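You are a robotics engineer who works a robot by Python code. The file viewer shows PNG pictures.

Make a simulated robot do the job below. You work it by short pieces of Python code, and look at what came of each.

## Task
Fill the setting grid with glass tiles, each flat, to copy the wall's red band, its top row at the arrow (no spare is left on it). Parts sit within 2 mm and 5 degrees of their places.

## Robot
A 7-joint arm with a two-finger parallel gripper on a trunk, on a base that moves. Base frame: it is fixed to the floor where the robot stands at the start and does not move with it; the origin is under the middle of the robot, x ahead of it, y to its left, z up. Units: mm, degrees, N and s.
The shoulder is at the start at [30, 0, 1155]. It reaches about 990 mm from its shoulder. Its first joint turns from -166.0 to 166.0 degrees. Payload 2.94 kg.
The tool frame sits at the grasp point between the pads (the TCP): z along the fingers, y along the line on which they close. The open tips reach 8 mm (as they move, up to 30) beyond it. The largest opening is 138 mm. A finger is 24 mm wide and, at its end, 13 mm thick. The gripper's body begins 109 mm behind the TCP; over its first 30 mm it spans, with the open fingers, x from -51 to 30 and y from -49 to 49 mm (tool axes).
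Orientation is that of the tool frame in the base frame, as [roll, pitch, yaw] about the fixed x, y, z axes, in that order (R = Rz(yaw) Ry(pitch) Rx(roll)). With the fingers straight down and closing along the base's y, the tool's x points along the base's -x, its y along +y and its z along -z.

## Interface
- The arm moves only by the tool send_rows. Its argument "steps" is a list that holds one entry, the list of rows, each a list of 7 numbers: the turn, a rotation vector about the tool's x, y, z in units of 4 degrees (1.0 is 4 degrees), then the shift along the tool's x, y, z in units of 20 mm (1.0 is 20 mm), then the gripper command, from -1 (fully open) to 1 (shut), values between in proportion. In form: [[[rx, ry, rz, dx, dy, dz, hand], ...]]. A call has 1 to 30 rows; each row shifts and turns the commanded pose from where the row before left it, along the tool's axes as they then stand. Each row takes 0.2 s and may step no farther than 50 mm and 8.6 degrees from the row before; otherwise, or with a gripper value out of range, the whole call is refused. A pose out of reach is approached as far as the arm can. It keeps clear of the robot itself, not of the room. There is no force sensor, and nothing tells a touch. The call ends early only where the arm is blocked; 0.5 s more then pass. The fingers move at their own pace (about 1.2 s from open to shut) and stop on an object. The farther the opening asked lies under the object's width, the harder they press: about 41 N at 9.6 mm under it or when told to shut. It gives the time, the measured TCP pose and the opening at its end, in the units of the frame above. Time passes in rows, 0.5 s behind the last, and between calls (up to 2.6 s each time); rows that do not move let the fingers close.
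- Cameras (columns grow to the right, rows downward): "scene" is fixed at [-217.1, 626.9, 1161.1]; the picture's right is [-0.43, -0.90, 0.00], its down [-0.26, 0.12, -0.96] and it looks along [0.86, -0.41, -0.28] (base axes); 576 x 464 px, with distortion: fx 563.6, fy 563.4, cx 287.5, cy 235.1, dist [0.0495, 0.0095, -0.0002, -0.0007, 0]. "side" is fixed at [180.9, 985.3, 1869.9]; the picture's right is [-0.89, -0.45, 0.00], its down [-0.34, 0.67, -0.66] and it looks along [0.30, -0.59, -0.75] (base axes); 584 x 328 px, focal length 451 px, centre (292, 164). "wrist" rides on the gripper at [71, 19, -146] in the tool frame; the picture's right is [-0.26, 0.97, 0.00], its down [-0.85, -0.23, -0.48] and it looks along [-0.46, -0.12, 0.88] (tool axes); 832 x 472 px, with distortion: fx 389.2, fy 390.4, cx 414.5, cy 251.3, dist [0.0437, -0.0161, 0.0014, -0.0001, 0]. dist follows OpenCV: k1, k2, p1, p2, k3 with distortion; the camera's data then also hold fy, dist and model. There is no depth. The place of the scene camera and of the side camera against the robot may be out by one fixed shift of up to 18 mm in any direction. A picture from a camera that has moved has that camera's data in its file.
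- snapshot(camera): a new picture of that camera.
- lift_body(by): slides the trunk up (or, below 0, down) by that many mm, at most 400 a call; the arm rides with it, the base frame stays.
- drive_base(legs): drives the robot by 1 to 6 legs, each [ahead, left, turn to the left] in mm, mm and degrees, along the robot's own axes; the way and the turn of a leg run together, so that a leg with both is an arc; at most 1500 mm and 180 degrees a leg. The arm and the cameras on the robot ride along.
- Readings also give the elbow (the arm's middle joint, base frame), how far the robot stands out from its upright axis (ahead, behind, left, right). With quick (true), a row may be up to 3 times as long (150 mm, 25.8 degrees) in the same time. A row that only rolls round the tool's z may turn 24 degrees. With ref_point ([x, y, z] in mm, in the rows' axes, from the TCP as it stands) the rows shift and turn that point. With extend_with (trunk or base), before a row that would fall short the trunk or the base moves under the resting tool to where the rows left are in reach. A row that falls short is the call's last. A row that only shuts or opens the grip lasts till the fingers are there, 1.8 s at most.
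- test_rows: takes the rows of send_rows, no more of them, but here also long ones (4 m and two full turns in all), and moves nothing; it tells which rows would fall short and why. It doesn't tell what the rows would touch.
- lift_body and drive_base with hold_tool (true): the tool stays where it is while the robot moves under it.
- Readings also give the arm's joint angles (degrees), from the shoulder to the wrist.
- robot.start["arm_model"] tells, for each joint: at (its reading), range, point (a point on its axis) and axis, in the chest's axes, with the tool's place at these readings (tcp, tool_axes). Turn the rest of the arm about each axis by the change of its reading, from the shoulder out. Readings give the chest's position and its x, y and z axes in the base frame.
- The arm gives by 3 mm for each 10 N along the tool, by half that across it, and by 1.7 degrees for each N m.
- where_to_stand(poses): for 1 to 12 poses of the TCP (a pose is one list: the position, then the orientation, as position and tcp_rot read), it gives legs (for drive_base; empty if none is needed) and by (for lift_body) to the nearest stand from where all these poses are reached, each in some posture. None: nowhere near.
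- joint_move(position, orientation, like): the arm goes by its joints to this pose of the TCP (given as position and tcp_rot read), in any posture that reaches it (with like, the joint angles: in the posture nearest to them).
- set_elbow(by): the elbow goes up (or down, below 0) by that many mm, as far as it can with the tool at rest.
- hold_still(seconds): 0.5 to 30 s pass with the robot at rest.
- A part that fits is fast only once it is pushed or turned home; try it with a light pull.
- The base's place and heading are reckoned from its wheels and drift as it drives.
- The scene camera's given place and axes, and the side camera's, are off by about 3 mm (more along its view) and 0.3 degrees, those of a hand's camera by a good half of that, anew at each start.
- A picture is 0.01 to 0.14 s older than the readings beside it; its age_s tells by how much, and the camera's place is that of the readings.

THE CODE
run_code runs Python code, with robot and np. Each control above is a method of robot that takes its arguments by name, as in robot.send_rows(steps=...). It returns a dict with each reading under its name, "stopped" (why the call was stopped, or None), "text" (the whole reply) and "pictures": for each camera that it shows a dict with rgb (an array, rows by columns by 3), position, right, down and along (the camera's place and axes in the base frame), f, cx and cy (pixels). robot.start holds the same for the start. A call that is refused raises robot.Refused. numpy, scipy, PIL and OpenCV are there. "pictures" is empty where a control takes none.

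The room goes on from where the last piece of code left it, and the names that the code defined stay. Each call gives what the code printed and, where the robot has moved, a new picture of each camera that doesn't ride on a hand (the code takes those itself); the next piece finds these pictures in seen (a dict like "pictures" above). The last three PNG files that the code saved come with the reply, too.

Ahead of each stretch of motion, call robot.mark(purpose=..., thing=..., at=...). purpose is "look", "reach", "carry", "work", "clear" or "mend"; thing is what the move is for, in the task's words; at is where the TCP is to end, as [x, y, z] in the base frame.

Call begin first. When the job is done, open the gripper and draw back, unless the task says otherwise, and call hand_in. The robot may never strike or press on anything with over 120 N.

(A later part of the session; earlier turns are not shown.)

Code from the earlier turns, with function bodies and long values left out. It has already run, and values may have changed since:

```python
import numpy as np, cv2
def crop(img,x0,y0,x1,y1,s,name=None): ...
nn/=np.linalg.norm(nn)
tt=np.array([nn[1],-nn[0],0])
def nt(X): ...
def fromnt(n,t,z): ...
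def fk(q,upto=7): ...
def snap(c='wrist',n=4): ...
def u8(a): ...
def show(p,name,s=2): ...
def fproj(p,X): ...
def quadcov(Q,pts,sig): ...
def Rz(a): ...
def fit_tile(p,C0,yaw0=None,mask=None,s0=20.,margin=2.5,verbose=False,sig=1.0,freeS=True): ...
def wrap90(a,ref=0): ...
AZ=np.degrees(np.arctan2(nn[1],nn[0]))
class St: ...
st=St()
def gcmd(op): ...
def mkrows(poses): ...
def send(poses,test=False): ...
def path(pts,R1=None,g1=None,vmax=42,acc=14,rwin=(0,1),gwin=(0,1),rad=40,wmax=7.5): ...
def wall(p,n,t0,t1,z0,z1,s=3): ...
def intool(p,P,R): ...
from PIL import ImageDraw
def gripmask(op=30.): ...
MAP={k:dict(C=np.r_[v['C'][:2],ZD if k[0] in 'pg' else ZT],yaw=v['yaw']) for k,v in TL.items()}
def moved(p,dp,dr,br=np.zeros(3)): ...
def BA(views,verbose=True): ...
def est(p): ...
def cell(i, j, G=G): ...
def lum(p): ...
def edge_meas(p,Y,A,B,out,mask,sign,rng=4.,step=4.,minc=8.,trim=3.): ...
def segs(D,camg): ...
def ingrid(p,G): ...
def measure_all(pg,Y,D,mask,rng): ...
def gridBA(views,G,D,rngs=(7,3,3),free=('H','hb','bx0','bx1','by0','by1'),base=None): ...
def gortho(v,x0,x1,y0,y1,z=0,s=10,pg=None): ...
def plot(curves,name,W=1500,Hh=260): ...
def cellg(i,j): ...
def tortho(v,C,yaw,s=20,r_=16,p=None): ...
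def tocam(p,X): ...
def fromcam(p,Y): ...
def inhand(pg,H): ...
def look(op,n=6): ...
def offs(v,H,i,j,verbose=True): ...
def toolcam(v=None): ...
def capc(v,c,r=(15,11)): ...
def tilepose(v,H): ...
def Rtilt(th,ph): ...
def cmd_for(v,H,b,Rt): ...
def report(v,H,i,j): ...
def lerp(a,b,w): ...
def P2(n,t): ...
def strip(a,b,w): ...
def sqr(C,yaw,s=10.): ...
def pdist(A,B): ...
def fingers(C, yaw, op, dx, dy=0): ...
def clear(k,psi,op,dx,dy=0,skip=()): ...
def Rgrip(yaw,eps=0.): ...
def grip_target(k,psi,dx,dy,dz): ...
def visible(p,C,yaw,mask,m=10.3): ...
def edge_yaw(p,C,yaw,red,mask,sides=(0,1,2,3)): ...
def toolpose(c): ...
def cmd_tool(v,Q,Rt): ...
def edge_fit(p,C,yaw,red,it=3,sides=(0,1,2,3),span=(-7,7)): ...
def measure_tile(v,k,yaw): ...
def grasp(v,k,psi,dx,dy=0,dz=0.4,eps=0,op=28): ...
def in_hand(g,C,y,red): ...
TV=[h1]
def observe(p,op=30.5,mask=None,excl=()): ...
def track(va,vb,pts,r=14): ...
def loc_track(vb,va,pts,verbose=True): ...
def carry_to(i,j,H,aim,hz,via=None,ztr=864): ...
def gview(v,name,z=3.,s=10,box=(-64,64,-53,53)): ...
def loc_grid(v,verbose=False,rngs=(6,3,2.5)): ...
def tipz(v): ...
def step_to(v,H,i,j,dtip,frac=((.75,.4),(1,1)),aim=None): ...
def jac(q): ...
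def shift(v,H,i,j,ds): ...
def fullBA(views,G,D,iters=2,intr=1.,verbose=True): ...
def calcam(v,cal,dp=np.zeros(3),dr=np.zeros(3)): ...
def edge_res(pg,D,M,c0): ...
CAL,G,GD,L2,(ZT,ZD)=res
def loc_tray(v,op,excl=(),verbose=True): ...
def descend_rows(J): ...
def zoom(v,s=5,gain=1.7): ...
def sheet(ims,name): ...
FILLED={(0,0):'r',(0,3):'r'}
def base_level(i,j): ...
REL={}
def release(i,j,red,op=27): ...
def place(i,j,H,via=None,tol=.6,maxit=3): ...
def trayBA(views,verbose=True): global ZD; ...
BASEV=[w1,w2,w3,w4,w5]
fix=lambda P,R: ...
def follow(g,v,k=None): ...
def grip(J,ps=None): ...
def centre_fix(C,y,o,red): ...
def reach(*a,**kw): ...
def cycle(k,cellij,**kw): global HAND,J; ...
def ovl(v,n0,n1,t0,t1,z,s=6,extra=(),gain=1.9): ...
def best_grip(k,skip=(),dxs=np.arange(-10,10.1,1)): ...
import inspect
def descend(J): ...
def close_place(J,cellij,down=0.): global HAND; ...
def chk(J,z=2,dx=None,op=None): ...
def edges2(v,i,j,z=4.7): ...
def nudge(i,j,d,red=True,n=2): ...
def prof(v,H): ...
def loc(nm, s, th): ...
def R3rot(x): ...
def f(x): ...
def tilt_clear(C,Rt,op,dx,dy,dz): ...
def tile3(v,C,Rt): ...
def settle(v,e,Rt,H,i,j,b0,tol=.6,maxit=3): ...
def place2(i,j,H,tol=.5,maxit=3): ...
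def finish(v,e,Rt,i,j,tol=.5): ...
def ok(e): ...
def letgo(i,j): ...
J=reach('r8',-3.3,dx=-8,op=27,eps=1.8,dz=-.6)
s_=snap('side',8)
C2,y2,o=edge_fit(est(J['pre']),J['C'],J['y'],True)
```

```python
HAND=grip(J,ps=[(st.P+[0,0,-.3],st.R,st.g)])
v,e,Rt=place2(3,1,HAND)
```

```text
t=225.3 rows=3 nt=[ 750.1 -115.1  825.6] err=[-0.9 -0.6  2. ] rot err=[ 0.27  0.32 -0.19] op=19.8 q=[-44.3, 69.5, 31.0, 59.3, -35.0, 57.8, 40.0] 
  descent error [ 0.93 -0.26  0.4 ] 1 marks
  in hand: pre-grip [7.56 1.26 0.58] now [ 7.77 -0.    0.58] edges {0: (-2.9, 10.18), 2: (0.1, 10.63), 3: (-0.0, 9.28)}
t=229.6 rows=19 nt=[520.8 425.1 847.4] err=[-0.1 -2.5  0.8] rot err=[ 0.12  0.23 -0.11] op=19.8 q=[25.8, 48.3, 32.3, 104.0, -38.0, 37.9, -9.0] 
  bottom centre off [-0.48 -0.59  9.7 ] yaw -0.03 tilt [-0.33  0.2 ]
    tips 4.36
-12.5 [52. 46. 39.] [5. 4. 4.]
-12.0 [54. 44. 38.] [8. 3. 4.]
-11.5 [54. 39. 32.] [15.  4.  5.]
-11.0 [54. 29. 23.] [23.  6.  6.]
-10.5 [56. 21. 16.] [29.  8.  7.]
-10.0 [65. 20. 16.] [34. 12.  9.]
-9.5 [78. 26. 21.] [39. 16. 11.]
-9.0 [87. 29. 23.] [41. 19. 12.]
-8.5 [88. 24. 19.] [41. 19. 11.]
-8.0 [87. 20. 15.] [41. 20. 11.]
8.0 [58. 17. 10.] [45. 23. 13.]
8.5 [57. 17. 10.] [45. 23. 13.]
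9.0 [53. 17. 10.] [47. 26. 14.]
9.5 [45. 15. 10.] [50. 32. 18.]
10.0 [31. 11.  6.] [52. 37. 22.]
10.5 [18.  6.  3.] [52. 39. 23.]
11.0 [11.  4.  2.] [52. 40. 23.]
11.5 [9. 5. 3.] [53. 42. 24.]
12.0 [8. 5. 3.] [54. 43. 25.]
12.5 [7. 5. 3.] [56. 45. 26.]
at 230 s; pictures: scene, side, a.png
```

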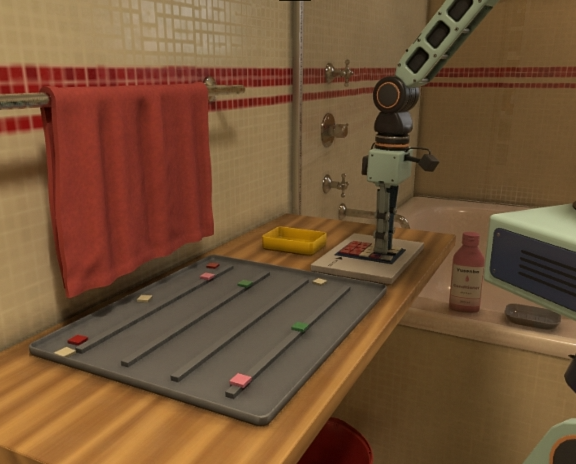

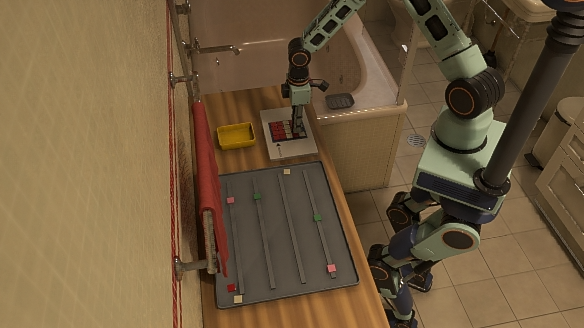

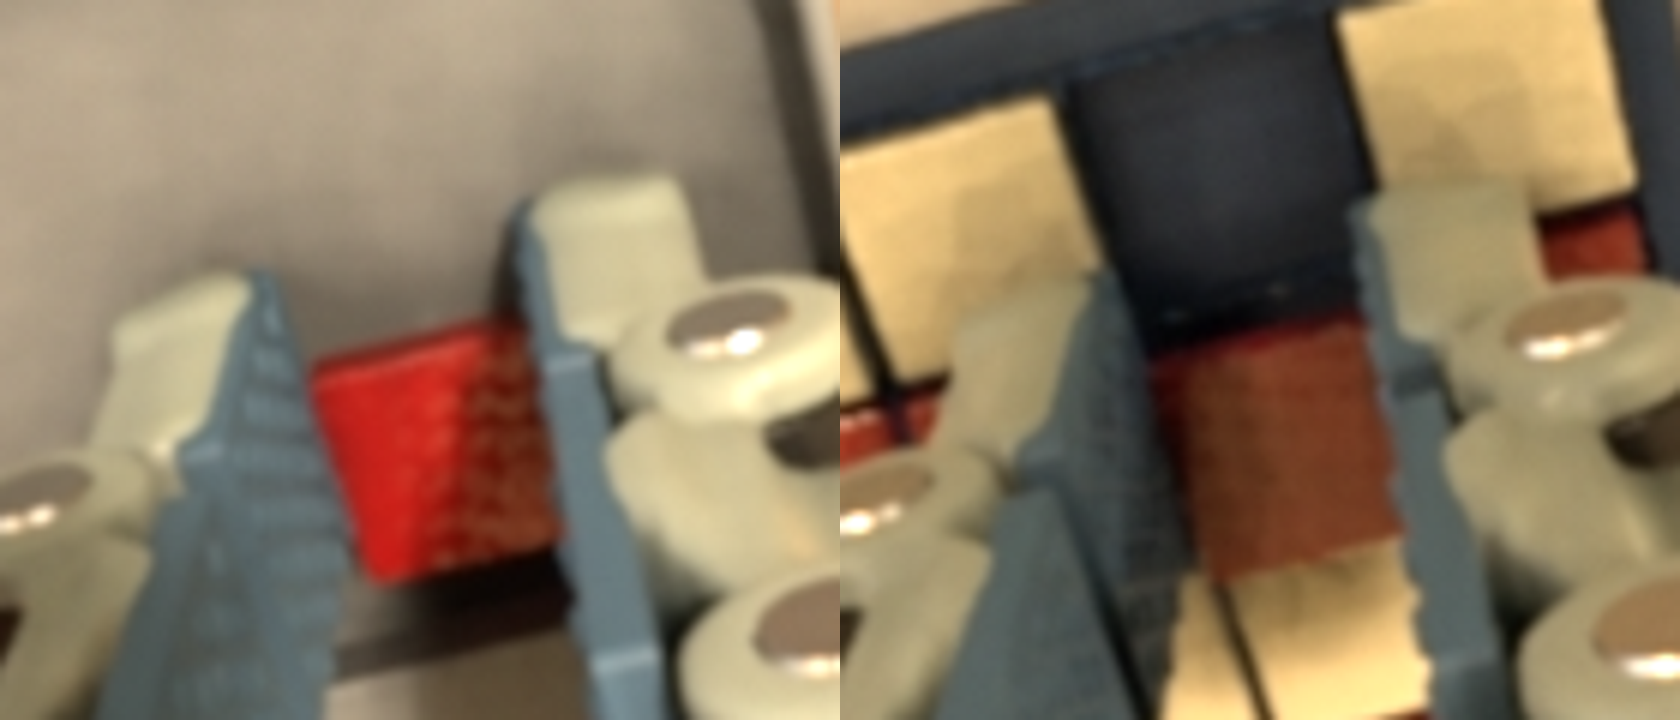

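```python
HAND['c']=HAND['c']+.4*HAND['ax']
e,Rt=report(v,HAND,3,1); finish(v,e,Rt,3,1,tol=.55)
```

```text
bottom centre off [-0.08 -0.59  9.7 ] yaw -0.03 tilt [-0.33  0.2 ]
t=230.8 rows=4 nt=[521.5 423.6 843.2] err=[-0.1 -0.8  0.6] rot err=[ 0.12  0.23 -0.11] op=19.8 q=[25.5, 48.8, 31.9, 103.9, -38.3, 37.5, -8.8] 
  bottom centre off [-0.13 -0.51  5.5 ] yaw -0.05 tilt [-0.33  0.18]
    tips over ribs 2.17 asked [-0.37  0.14 -4.01] got [-0.05  0.08 -4.2 ]
t=231.3 rows=1 nt=[521.5 423.6 843.4] err=[-0.1 -0.7  0.8] rot err=[ 0.12  0.23 -0.11] op=26.9 q=[25.5, 48.7, 31.9, 103.9, -38.3, 37.5, -8.7] 
  SET (3, 1) [-0.65  1.48] yaw 0.49 size 20.49 22.85 tips 2.51
  edges {0: (-0.4, 9.95, 0.05), 1: (0.6, 9.67, 0.11), 2: (0.4, 9.88, 0.04), 3: (-1.1, 9.83, 0.07)}
at 231 s; pictures: scene, side, b.png, c.png
```

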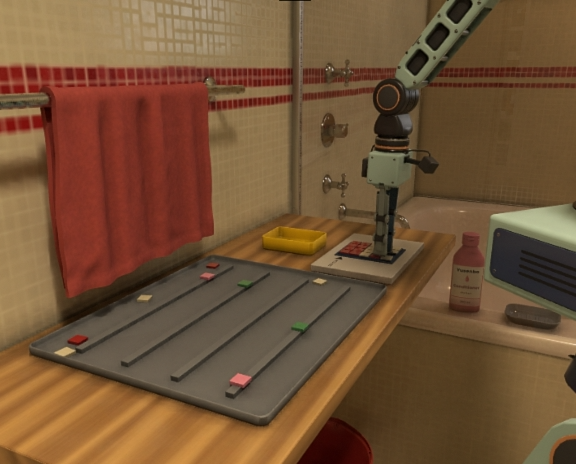

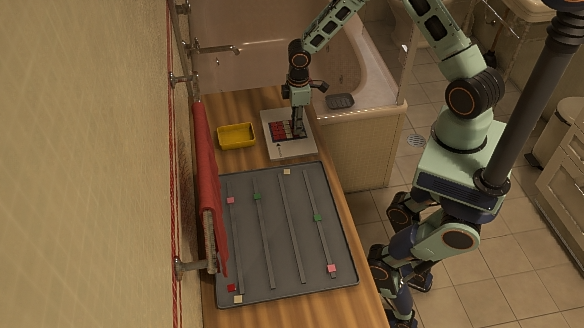

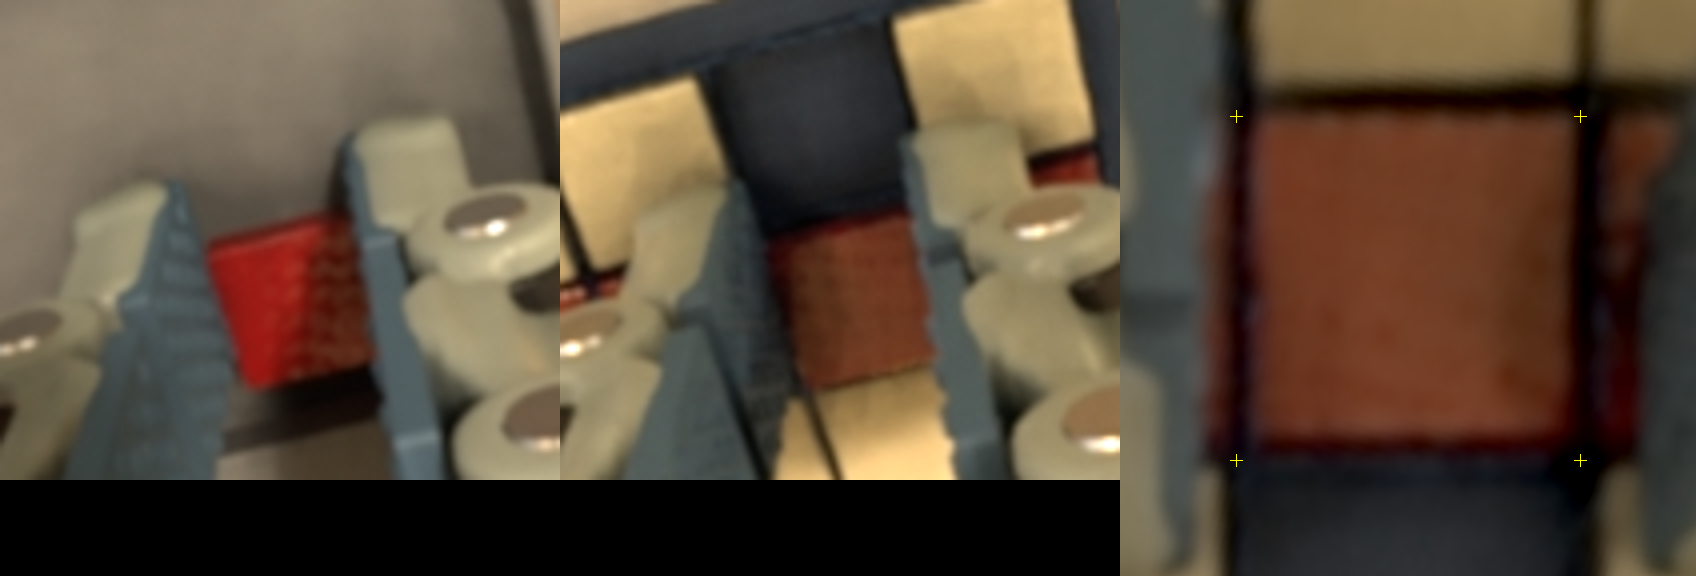

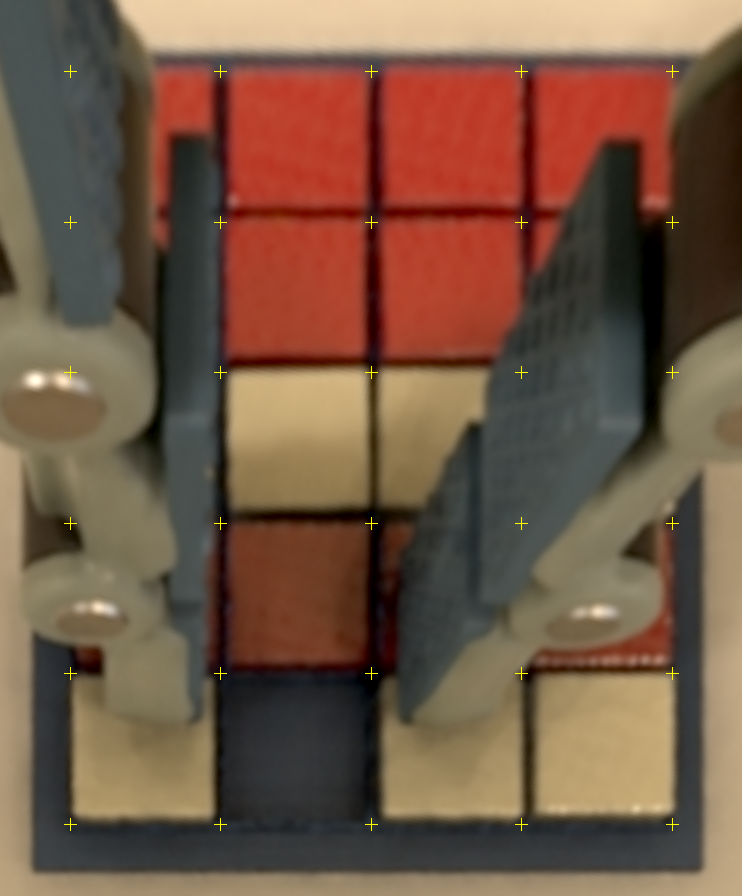

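```python
Pc8=MAP['c8']['C']; print(nt(Pc8),wrap90(MAP['c8']['yaw']-AZ))
cands=[('tv%d'%i,v_) for i,v_ in enumerate(TV)]+[('now',st.v)]+[('rel%d%d'%k,v_[1]) for k,v_ in REL.items()]+[('b%d'%i,v_) for i,v_ in enumerate(BASEV)]
C8V=[]
for nme,v_ in cands:
    if 'est' not in v_: continue
    p=est(v_); P_=Pc8+8*nn+5*tt; uv=fproj(p,P_[None])[0]; z=tocam(p,P_)[2]
    if z>0 and 10<uv[0]<822 and 10<uv[1]<462 and (v_.get('mask') is None or v_['mask'][int(uv[1]),int(uv[0])]):
        print(nme,uv.round(0),'dist',np.linalg.norm(p['position']-P_).round(0),'cam',nt(p['position'])); C8V.append((nme,v_))
```

```text
[588.7 258.  797.2] -12.537832529033182
tv0 [52. 66.] dist 229.0 cam [670.  140.  975.8]
tv2 [146. 308.] dist 271.0 cam [515.6  77.3 977.8]
tv8 [408. 395.] dist 274.0 cam [452.4 116.6 978.7]
tv15 [214. 173.] dist 374.0 cam [657.2 -59.2 978. ]
now [729. 242.] dist 279.0 cam [448.2 403.3 986.5]
rel10 [701. 185.] dist 243.0 cam [497.2 378.9 985.6]
rel20 [698. 213.] dist 250.0 cam [480.5 379.9 985.2]
rel40 [692. 280.] dist 272.0 cam [439.3 379.7 985.4]
rel43 [819. 252.] dist 306.0 cam [439.1 444.8 986. ]
rel42 [769. 258.] dist 296.0 cam [437.8 424.5 987.9]
rel22 [786. 183.] dist 275.0 cam [483.  424.4 988.5]
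rel02 [798.  91.] dist 260.0 cam [528.2 425.3 988.5]
rel32 [777. 229.] dist 286.0 cam [457.2 424.1 988.2]
rel12 [791. 157.] dist 270.0 cam [496.  424.4 988.4]
rel30 [693. 245.] dist 261.0 cam [460.7 381.5 986.4]
rel01 [744. 129.] dist 250.0 cam [516.7 403.5 988.3]
rel11 [738. 168.] dist 259.0 cam [491.1 404.  986.8]
rel21 [736. 203.] dist 266.0 cam [472.4 403.6 986.4]
rel31 [729. 242.] dist 279.0 cam [448.2 403.3 986.5]
b0 [297. 396.] dist 636.0 cam [ 459.8 -206.9 1204.2]
b1 [315. 124.] dist 292.0 cam [ 610.9  179.  1076.4]
b2 [260. 171.] dist 197.0 cam [610.6 175.9 973.4]
b3 [257. 172.] dist 193.0 cam [610.1 176.4 969.4]
b4 [258. 171.] dist 194.0 cam [609.9 176.6 970.7]
at 231 s; pictures: none, as the robot has not moved
```

```python
VV=dict(C8V); ims=[]
for nme in ('b3','rel10','tv0','tv2'):
    v_=VV[nme]; C_,y_,o=edge_fit(est(v_),Pc8,MAP['c8']['yaw'],False); print(nme,nt(C_),round(y_-AZ,1),{i:round(a[2],2) for i,a in o.items()})
    im=ovl(v_,555,635,225,305,799.4,s=10,extra=fingers(C_,y_+90,23,-5,1),gain=1.6); ImageDraw.Draw(im).text((40,5),nme,fill='white'); ims.append(im)
sheet(ims[:2],'a.png'); sheet(ims[2:],'b.png')
```

```text
b3 [588.7 258.8 797.2] -12.5 {0: 9.68, 1: 9.68, 2: 9.68, 3: 9.68}
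rel10 [588.7 259.3 797.2] -12.7 {0: 9.77, 1: 9.72, 2: 9.77, 3: 9.72}
tv0 [589.5 258.1 797.2] -12.4 {0: 9.6, 1: 9.63, 2: 9.6, 3: 9.63}
tv2 [588.4 258.6 797.2] -12.5 {0: 9.71, 1: 9.7, 2: 9.71, 3: 9.7}
at 231 s; pictures: a.png, b.png
```

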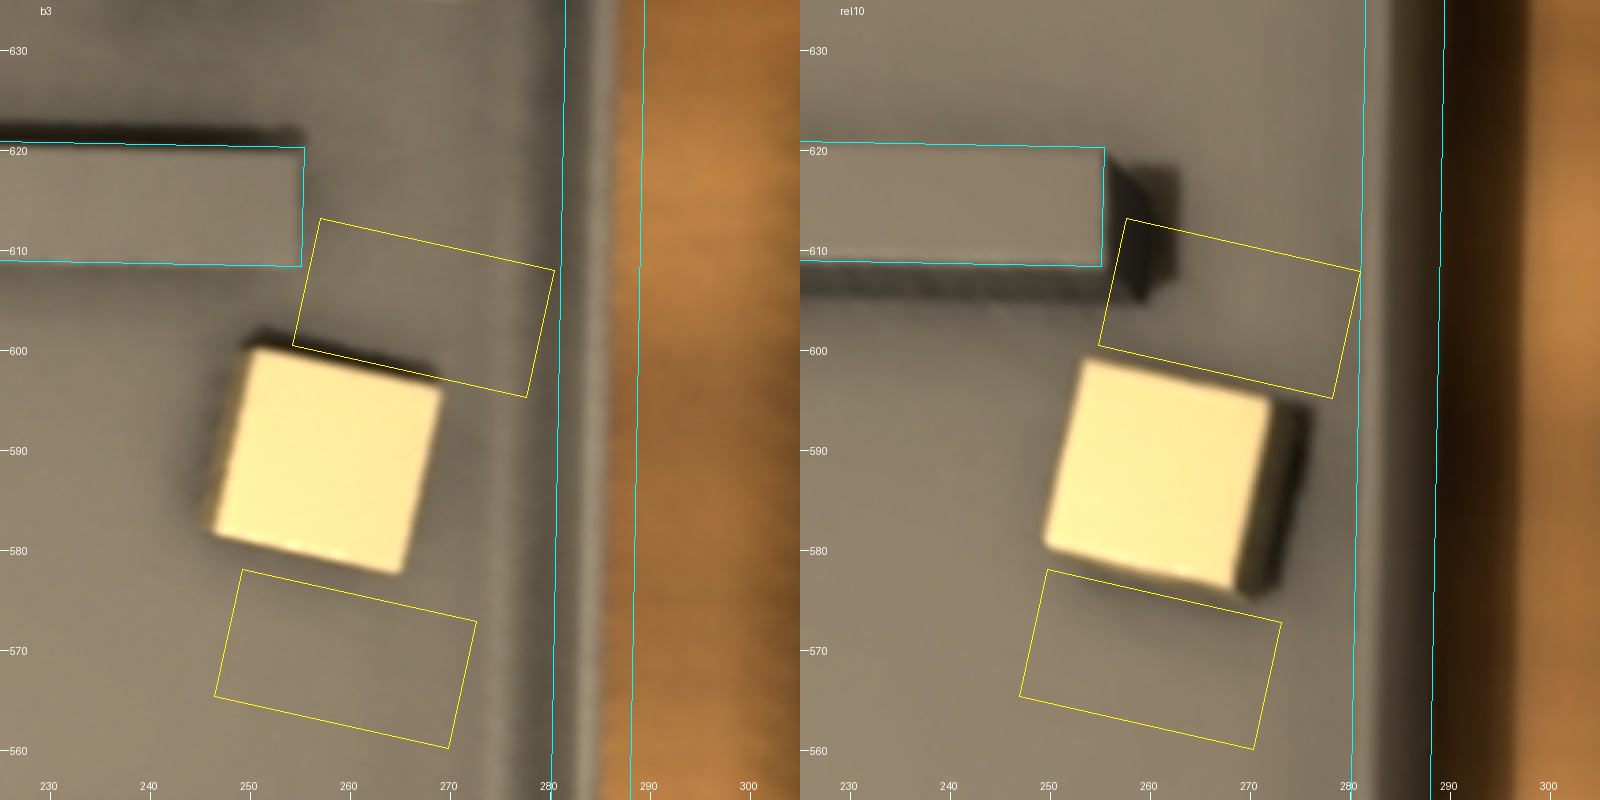

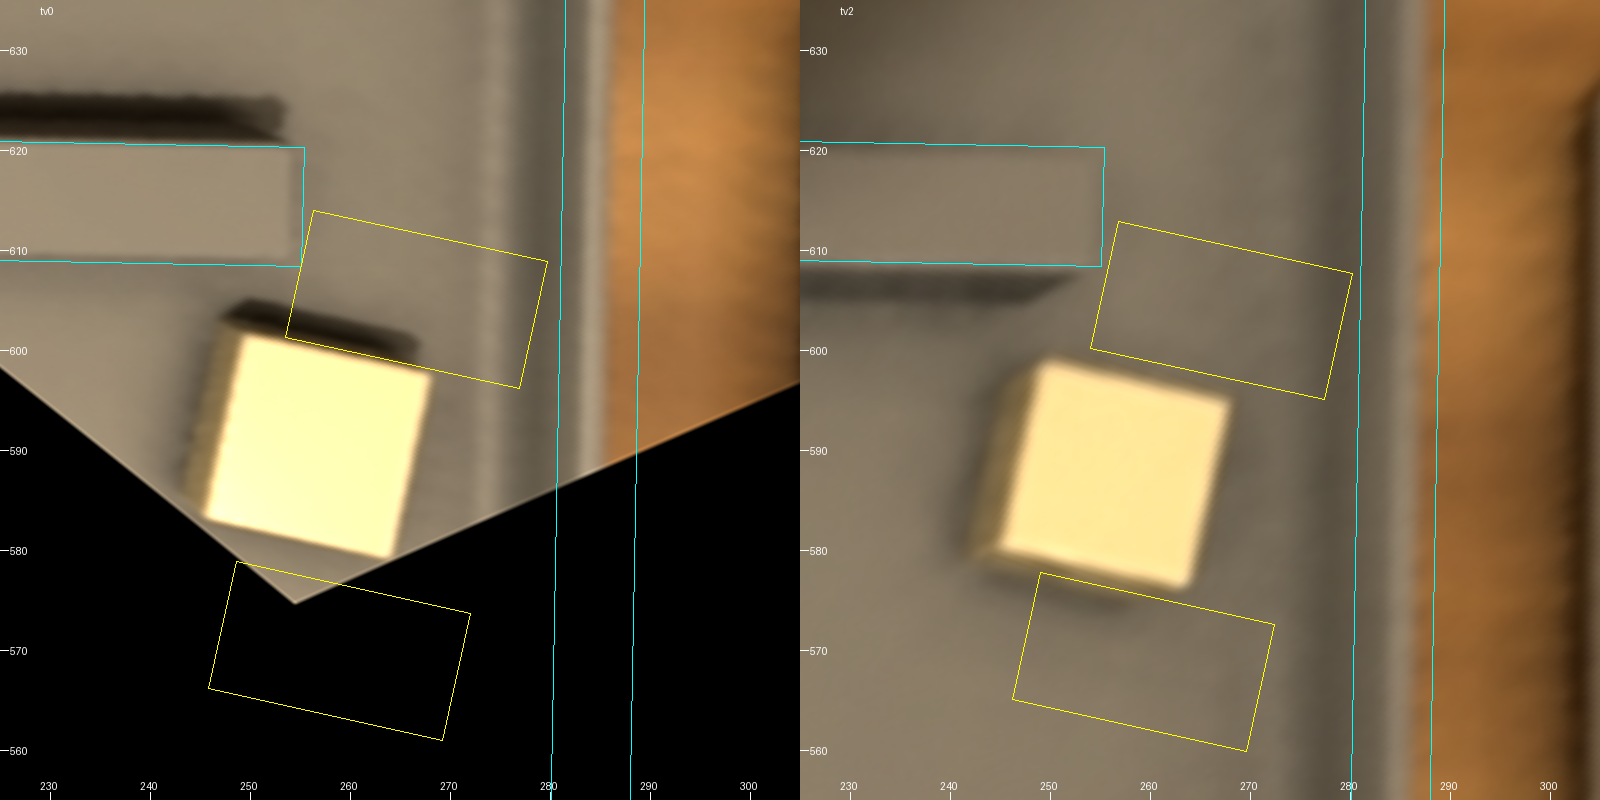

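```python
MAP['c8']['C']=fromnt(588.7,258.8,ZT) if len(inspect.signature(fromnt).parameters)>=3 else MAP['c8']['C']
print(nt(MAP['c8']['C']))
J=reach('c8',77.5,dx=-4.9,dy=.9,op=24.5,hov=12.); show(J['v'],'a.png',1)
ovl(J['v'],550,640,220,310,800.5,s=10,extra=fingers(J['C'],J['y'],24.5,-4.9,.9),gain=1.8).save('b.png')
```

```text
[588.7 258.8 797.2]
c8 clearance (0.5, 'rimR', 643.9)
t=235.5 rows=19 nt=[586.2 263.8 836.2] err=[ 0.5 -0.7 -0.2] rot err=[0.09 0.27 0.02] op=24.6 q=[15.3, 54.9, 46.3, 106.9, -56.6, 44.9, -52.9] 
  tray fit: d [-0.52  0.88  0.02  0.09 -0.02  0.04] cam-cmd [ 1.39 -0.47  0.29] {'r14': [0.0, 0.4]}
  c8: moved [ 0.15 -0.33] size 19.61 x 19.83 yaw map -12.54 now -12.34 [-12.7, -14.2, -11.1, -12.1]
  tool now [-5.49  0.88 11.89]
ZD 804.87 slope [-0.1  -0.56] cost 36.0 43
  c8: moved [-1.61 -0.12] size 19.57 x 19.79 yaw map -12.54 now -12.39 [-12.7, -14.2, -11.2, -12.1]
  tool after map update [-5.34  0.82 11.57]
at 235 s; pictures: scene, side, a.png, b.png
```

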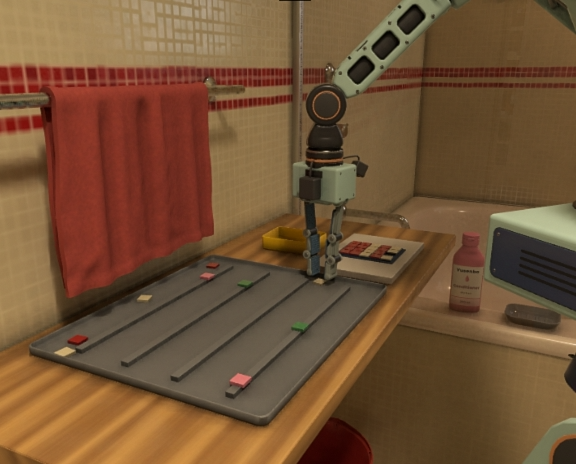

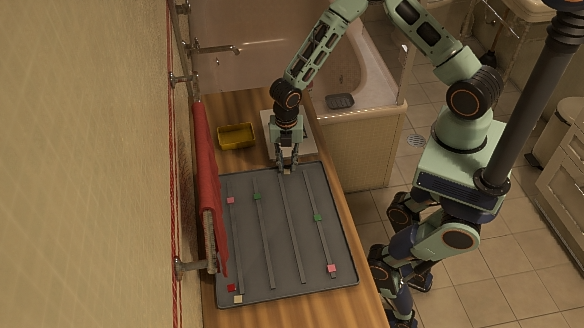

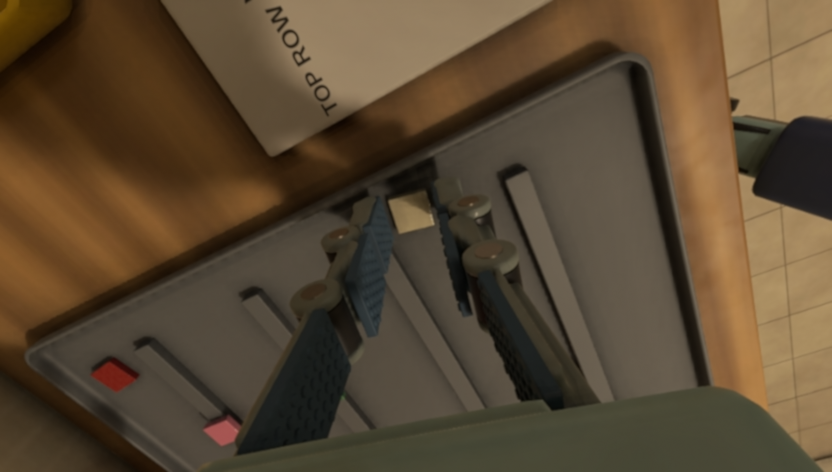

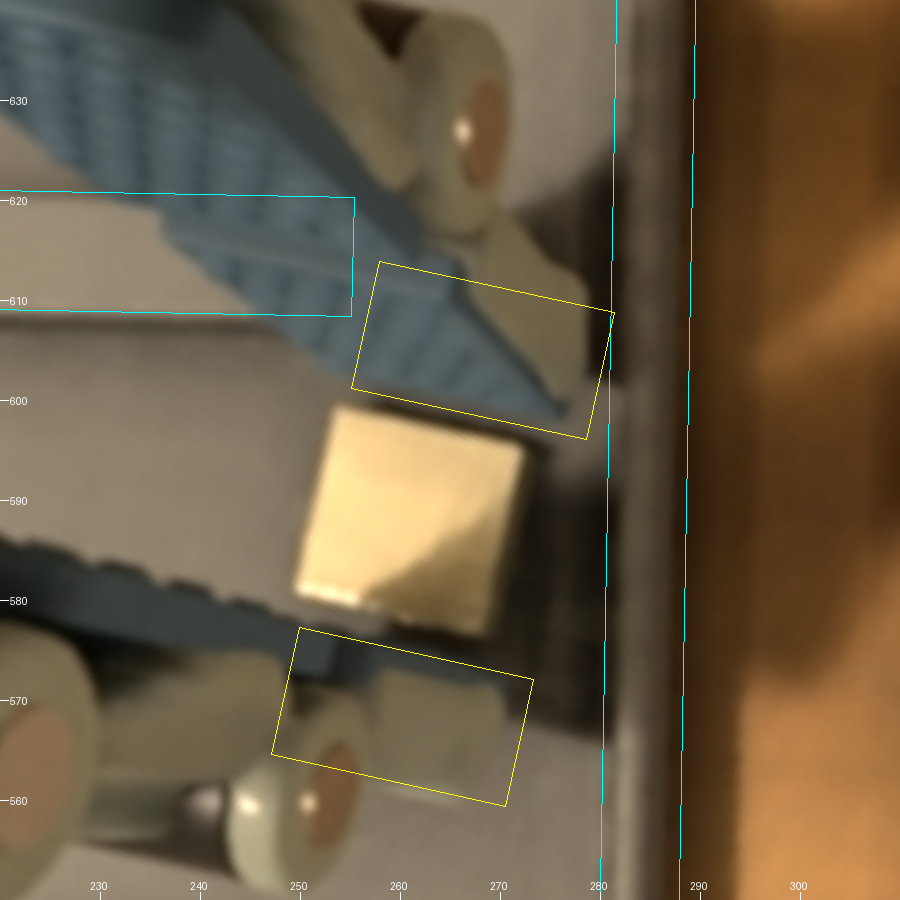

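```python
J['dx']=-5.6; J['dy']=.85
ps=descend_rows(J); a=(st.P.copy(),st.R.copy()); tgt=ps[-1]; ps=[]
for wl,wz in((.8,.22),(1,.5),(1,.75),(1,.92),(1,1)):
    P,R=lerp(a,tgt,wl); P[2]=a[0][2]+(tgt[0][2]-a[0][2])*wz; ps.append((P,R,st.g))
send(ps); g=look(J['op'],10); follow(g,J['v'],J['k']); J['pre']=g
print('tool at tile',(Rz(J['y']).T@(toolpose(g['est'])[0]-J['C'])).round(2)); zoom(g,6,2.4).save('a.png')
C2,y2,o=edge_fit(est(J['pre']),J['C'],J['y'],False); print((Rz(y2).T@(C2-J['C'])).round(2),round(y2-J['y'],2),{i:round(a[2],2) for i,a in o.items()}, 'cmd z',st.P[2].round(2))
```

```text
t=236.6 rows=5 nt=[585.5 264.3 825.8] err=[ 0.2 -1.3  1.5] rot err=[0.09 0.27 0.02] op=24.6 q=[14.6, 56.0, 45.1, 106.6, -57.5, 44.0, -52.3] 
  descent error [0.03 0.14 0.06] 1 marks
tool at tile [-5.13  0.39 -0.3 ]
[ 0.5  -0.25  0.  ] -0.31 {0: 9.71, 1: 9.84, 2: 9.71, 3: 9.84} cmd z 824.27
at 237 s; pictures: scene, side, a.png
```

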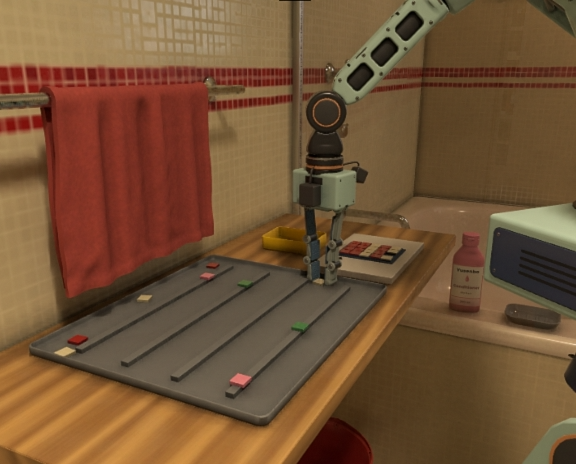

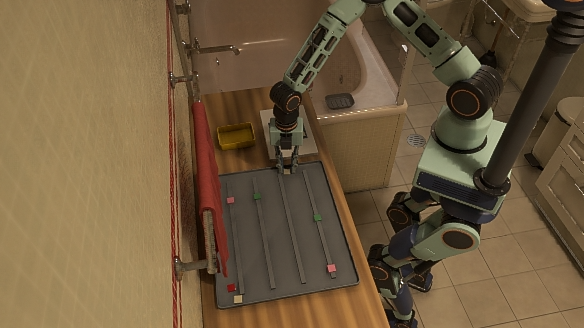

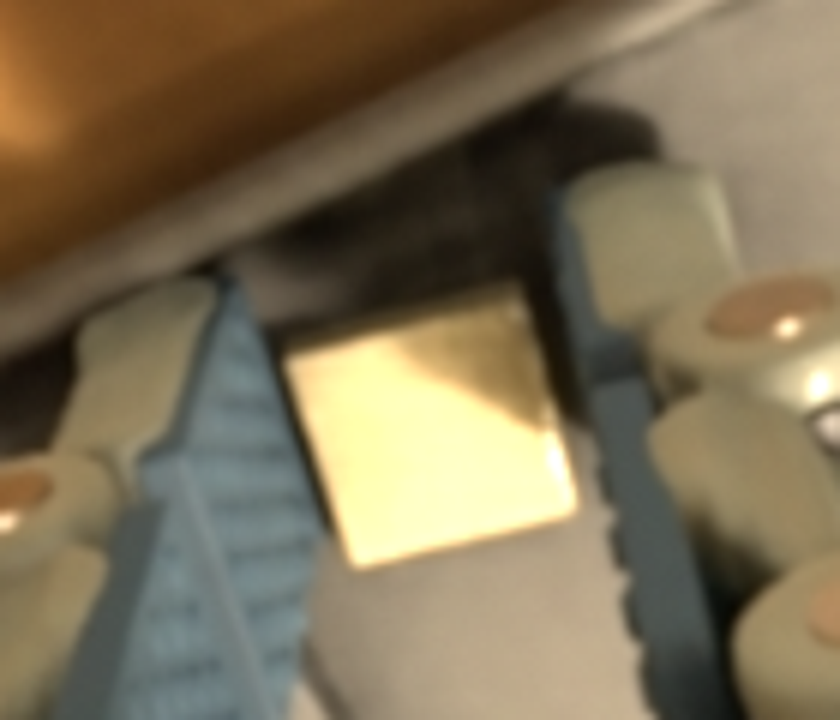

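```python
HAND=grip(J,ps=[(st.P+[0,0,-.25],st.R,st.g)])
v,e,Rt=place2(4,1,HAND)
```

```text
t=237.6 rows=3 nt=[585.8 264.3 822.8] err=[ 0.4 -1.2 -1.2] rot err=[0.09 0.27 0.02] op=19.6 q=[14.5, 56.1, 45.0, 106.6, -57.6, 43.9, -52.3] 
  descent error [ 0.34 -0.25 -0.01] 1 marks
  in hand: pre-grip [ 5.89 -0.51  0.76] now [5.85 0.   0.76] edges {0: (0.2, 9.74), 2: (1.5, 9.81), 3: (0.1, 9.23)}
t=241.8 rows=19 nt=[502.3 423.8 845.8] err=[-0.6 -1.4 -0.2] rot err=[ 0.28  0.13 -0.02] op=19.6 q=[27.2, 47.7, 32.5, 105.8, -38.9, 38.5, -8.9] 
  bottom centre off [ 0.1  -0.15  9.5 ] yaw 0.09 tilt [-0.25  0.41]
    tips 4.12
-12.5 [14. 12.  7.] [6. 6. 5.]
-12.0 [15. 12.  7.] [11.  9.  5.]
-11.5 [20. 16.  9.] [27. 22. 15.]
-11.0 [27. 22. 14.] [45. 38. 26.]
-10.5 [32. 27. 16.] [55. 46. 31.]
-10.0 [42. 34. 20.] [60. 51. 33.]
-9.5 [58. 48. 31.] [62. 52. 34.]
-9.0 [71. 60. 39.] [60. 50. 32.]
-8.5 [77. 64. 41.] [58. 48. 30.]
-8.0 [78. 64. 41.] [56. 47. 29.]
8.0 [147. 124.  83.] [58. 47. 28.]
8.5 [147. 124.  85.] [59. 48. 29.]
9.0 [143. 121.  85.] [61. 48. 30.]
9.5 [125. 106.  76.] [58. 44. 27.]
10.0 [96. 82. 59.] [47. 31. 17.]
10.5 [76. 65. 49.] [37. 18.  8.]
11.0 [70. 62. 49.] [34. 14.  5.]
11.5 [71. 63. 52.] [36. 15.  7.]
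12.0 [71. 64. 53.] [38. 15.  8.]
12.5 [72. 65. 54.] [40. 17.  9.]
at 242 s; pictures: scene, side, a.png
```

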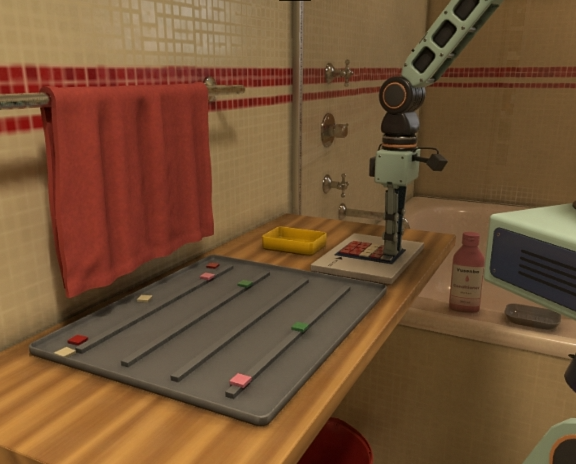

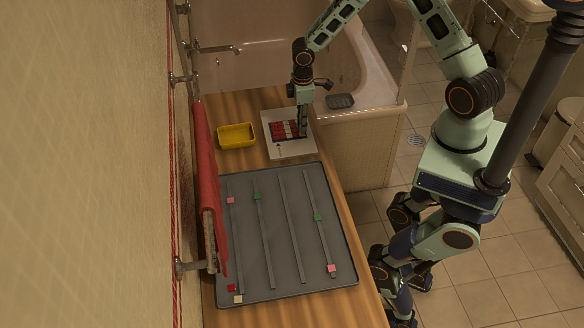

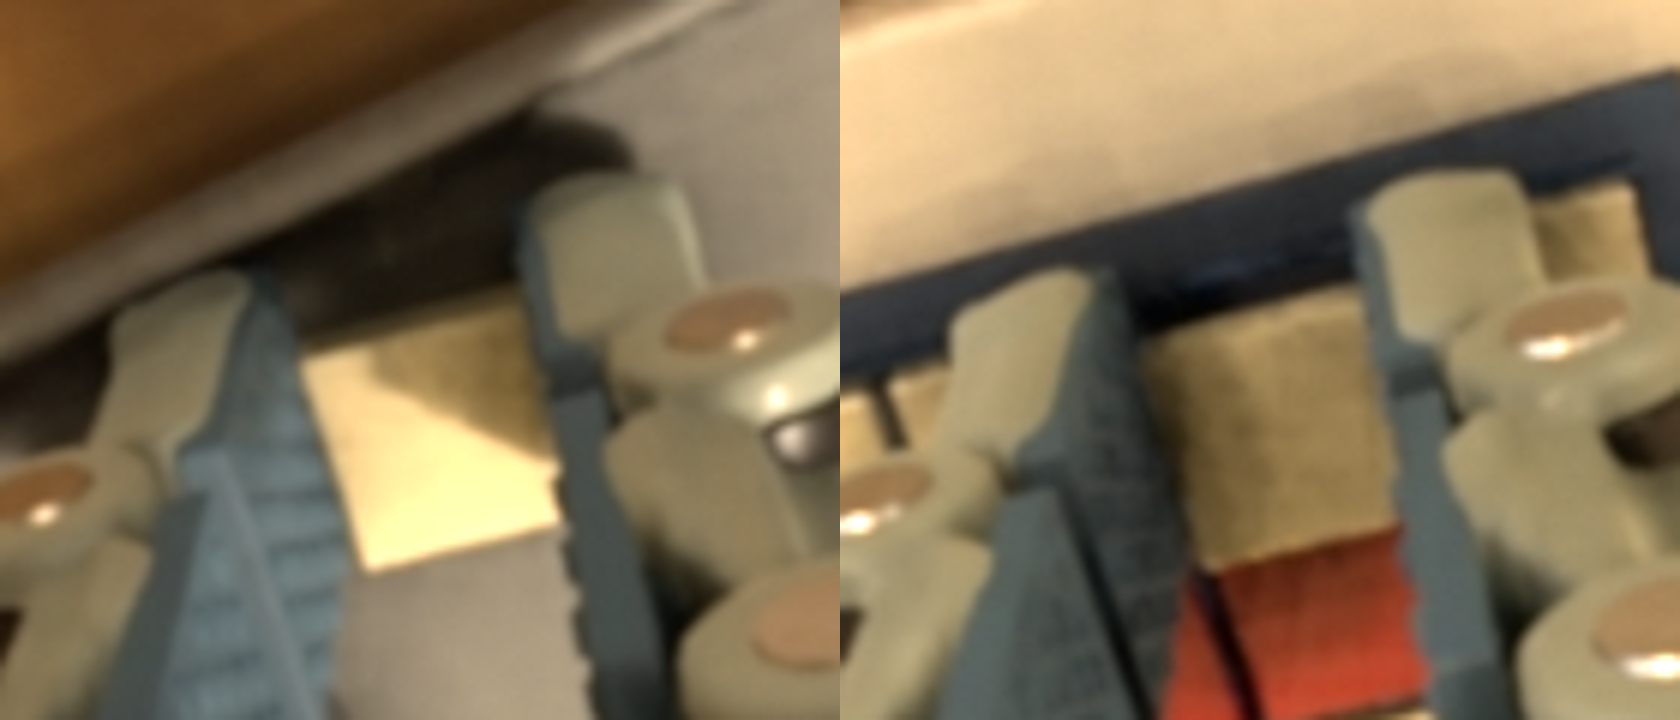

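```python
HAND['c']=HAND['c']+.22*HAND['ax']
e,Rt=report(v,HAND,4,1); finish(v,e,Rt,4,1,tol=.55)
```

```text
bottom centre off [ 0.32 -0.15  9.5 ] yaw 0.09 tilt [-0.25  0.41]
t=242.6 rows=4 nt=[501.8 422.6 842.9] err=[-1.2 -0.1  0.7] rot err=[ 0.34  0.05 -0.02] op=19.6 q=[27.0, 48.1, 32.2, 105.8, -39.2, 38.0, -8.8] 
  bottom centre off [ 0.05 -0.44  5.8 ] yaw 0.12 tilt [-0.23  0.43]
    tips over ribs 2.41 asked [-0.77 -0.3  -3.77] got [-0.27 -0.29 -3.7 ]
t=243.2 rows=1 nt=[501.6 422.7 842.9] err=[-1.4 -0.3  0.7] rot err=[ 0.34  0.05 -0.02] op=27.0 q=[27.0, 48.1, 32.2, 105.9, -39.2, 38.0, -8.7] 
  SET (4, 1) [0.02 0.18] yaw 0.02 size 19.91 19.63 tips 2.38
  edges {0: (0.4, 10.14, 0.03), 1: (0.3, 10.08, 0.14), 2: (-0.0, 9.78, 0.08), 3: (-0.5, 9.74, 0.03)}
at 243 s; pictures: scene, side, b.png, c.png
```

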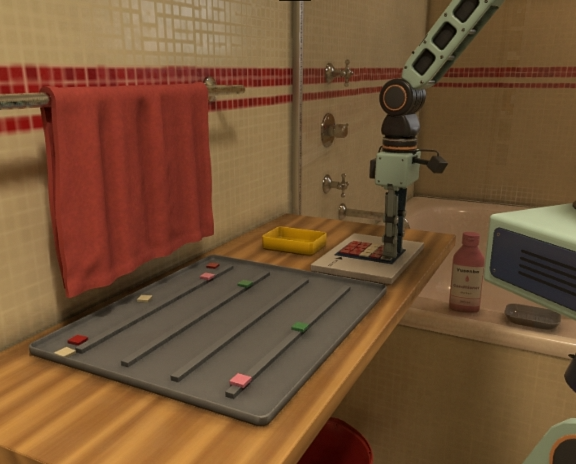

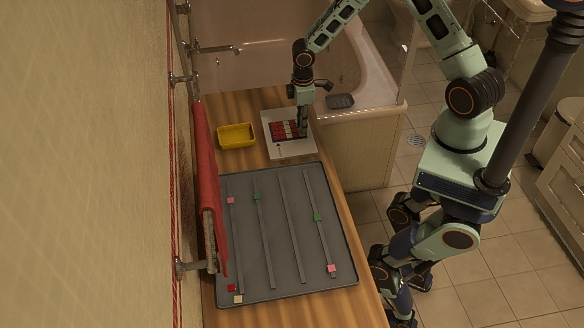

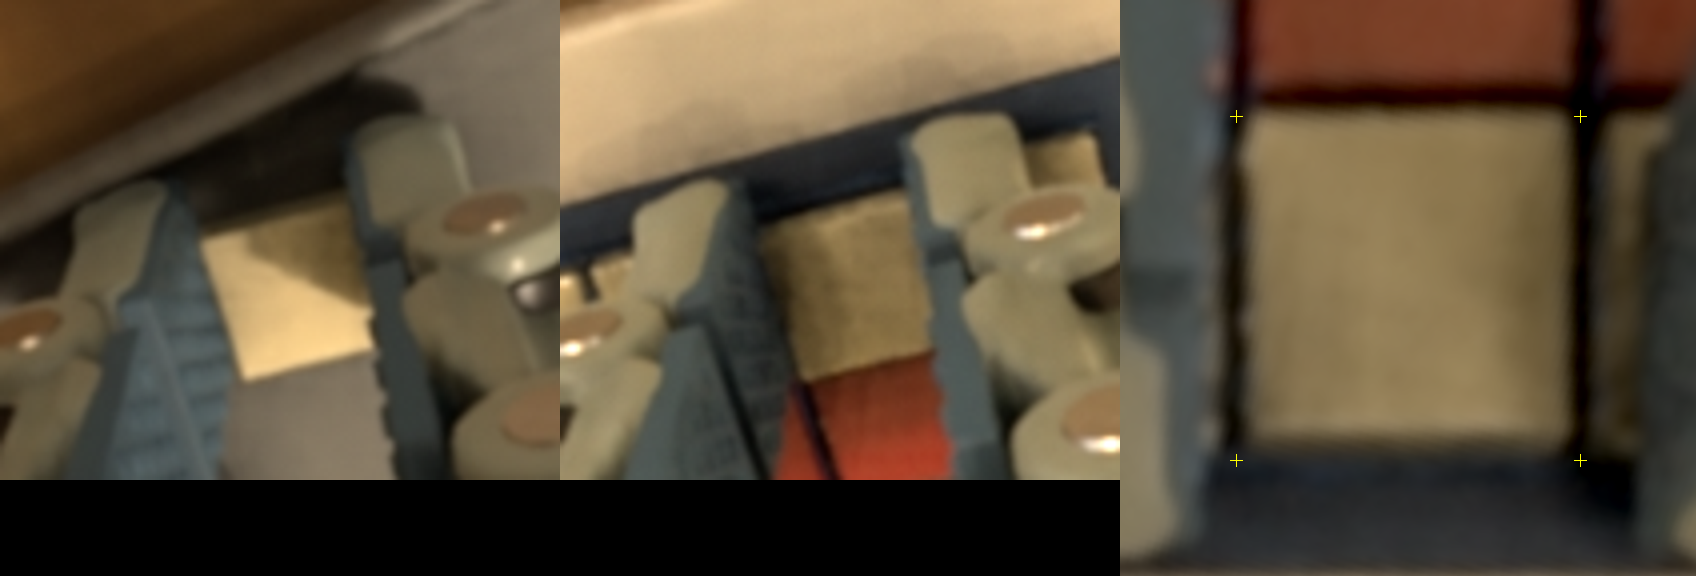

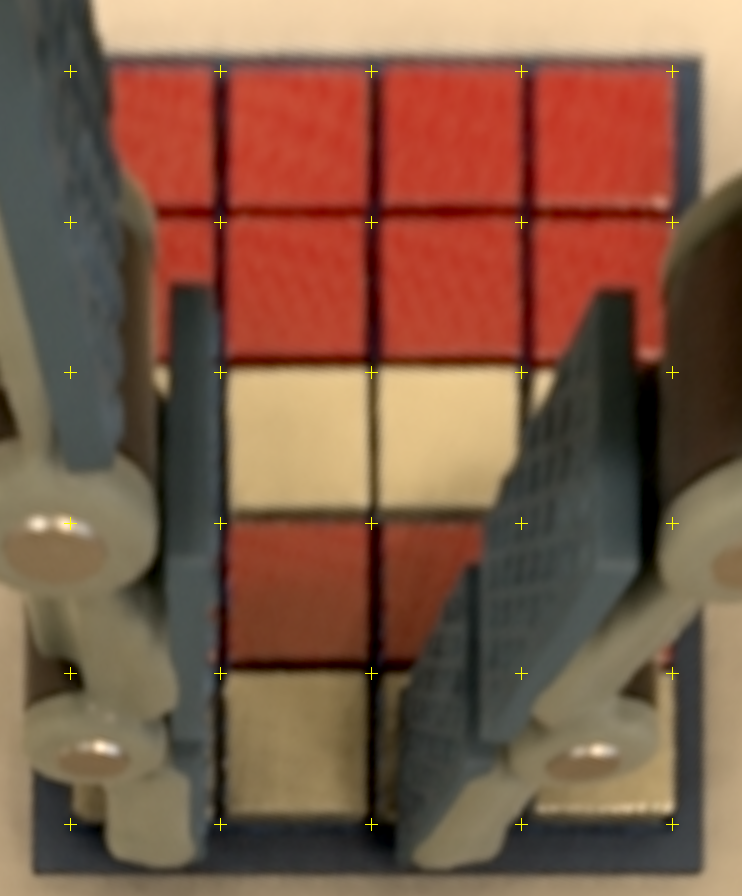

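```python
vlast=st.v
P1=st.P+[0,0,105]+8*tt
robot.mark(purpose='clear',thing='filled setting grid',at=[float(x) for x in P1])
ps=path([st.P+[0,0,50],P1],None,-1.,gwin=(.3,1),vmax=24,acc=8); print(len(ps),send(ps,test=True)['text'])
r=send(ps)
v=snap('wrist',24); v['cmd']=(st.P.copy(),st.R.copy()); show(v,'a.png',1); vfin=v; print(st.op)
```

```text
8 every row is in reach
t=245.3 rows=8 nt=[501.2 432.7 946.5] err=[-0.4 -2.2 -0.7] rot err=[ 0.06  0.09 -0.02] op=137.9 q=[32.7, 37.5, 39.4, 104.4, -30.3, 49.3, -16.2] 
137.9
at 245 s; pictures: scene, side, a.png
```

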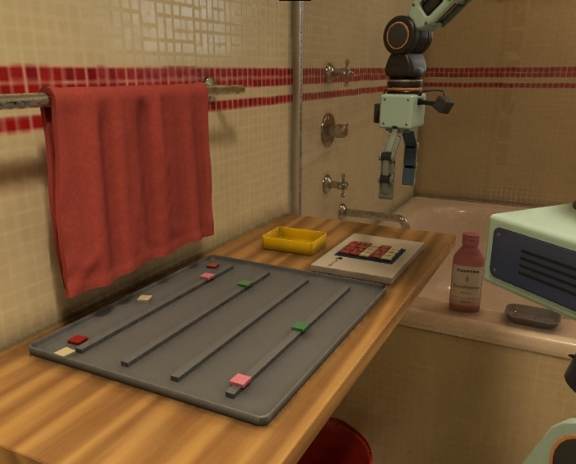

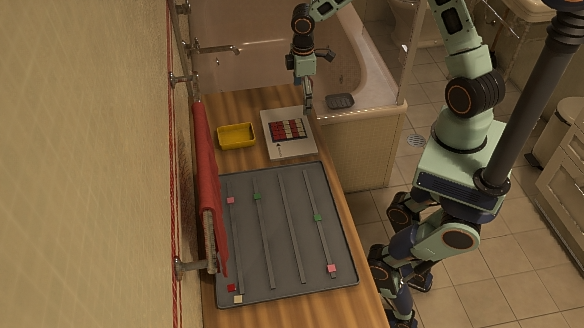

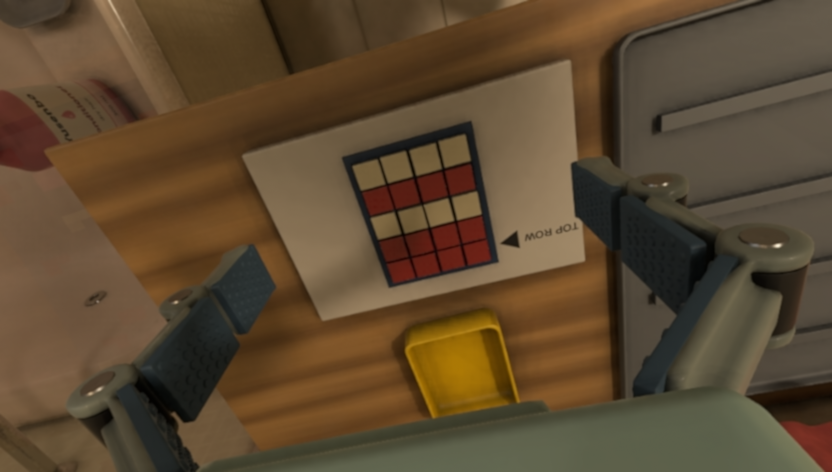

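```python
v=vfin; v['mask']=np.ones(v['rgb'].shape[:2],np.uint8); loc_grid(v,True)
gview(v,'a.png',z=4.7,s=8,box=(-64,66,-54,70))
for i in range(5):
    row=[]
    for j in range(4):
        o=edges2(v,i,j); x=(o[0][1]-o[2][1])/2; y=(o[1][1]-o[3][1])/2; ya=np.mean([o[k][0] for k in range(4)]); sh=(o[0][0]+o[2][0]-o[1][0]-o[3][0])/2
        row.append(f"{FILLED[(i,j)]} ({x:+.2f},{y:+.2f}) yaw{ya:+.1f} sh{sh:+.1f} L{o[0][1]+o[2][1]:.1f}")
    print(' | '.join(row))
s_=snap('scene',16); im=u8(s_['rgb']*1.4)
sheet([crop(im,325,230,415,270,10),crop(im,205,50,305,110,8)],'b.png')
s2=snap('side',16); crop(u8(s2['rgb']*1.5),262,110,314,156,16).save('c.png')
```

```text
d [-1.    0.77 -1.86 -0.01  0.13  0.09] {'g+x': (24, -0.08, 0.08), 'g-x': (24, 0.05, 0.06), 'g+y': (30, -0.03, 0.06), 'g-y': (30, -0.01, 0.04), 'b+x': (59, 0.41, 0.12), 'b-x': (54, -0.97, 0.43), 'b+y': (27, 0.93, 0.17), 'b-y': (39, 0.2, 0.08)}
r (-0.08,+0.29) yaw+0.2 sh-0.4 L19.4 | r (-0.13,-0.10) yaw+0.1 sh+0.2 L19.3 | r (+0.19,-0.29) yaw+0.3 sh-0.1 L19.4 | r (-0.02,-0.38) yaw+0.2 sh-0.2 L19.5
r (-0.02,+0.13) yaw-0.2 sh+0.1 L18.8 | r (+0.06,+0.15) yaw+0.4 sh+0.2 L18.9 | r (+0.16,-0.14) yaw+0.8 sh+0.1 L19.0 | r (-0.13,-0.34) yaw+0.1 sh-0.2 L19.0
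c (+0.30,+0.29) yaw-0.1 sh-0.2 L19.4 | c (+0.09,-0.10) yaw+0.9 sh-0.3 L19.5 | c (+0.27,+0.08) yaw+0.4 sh+0.2 L19.4 | c (-0.15,-0.34) yaw+0.1 sh+0.0 L19.5
r (+0.07,-0.17) yaw-0.5 sh+0.5 L19.1 | r (+0.01,-0.19) yaw+0.1 sh-0.1 L19.0 | r (-0.11,-0.26) yaw+0.2 sh-0.3 L19.1 | r (-0.18,+0.01) yaw+0.1 sh-0.2 L18.9
c (-0.23,+0.30) yaw+0.1 sh-0.2 L19.9 | c (+0.13,+0.08) yaw+0.4 sh-0.4 L19.8 | c (-0.13,-0.27) yaw-0.1 sh-0.1 L19.8 | c (+0.13,-0.29) yaw+0.0 sh+0.0 L19.7
at 245 s; pictures: a.png, b.png, c.png
```

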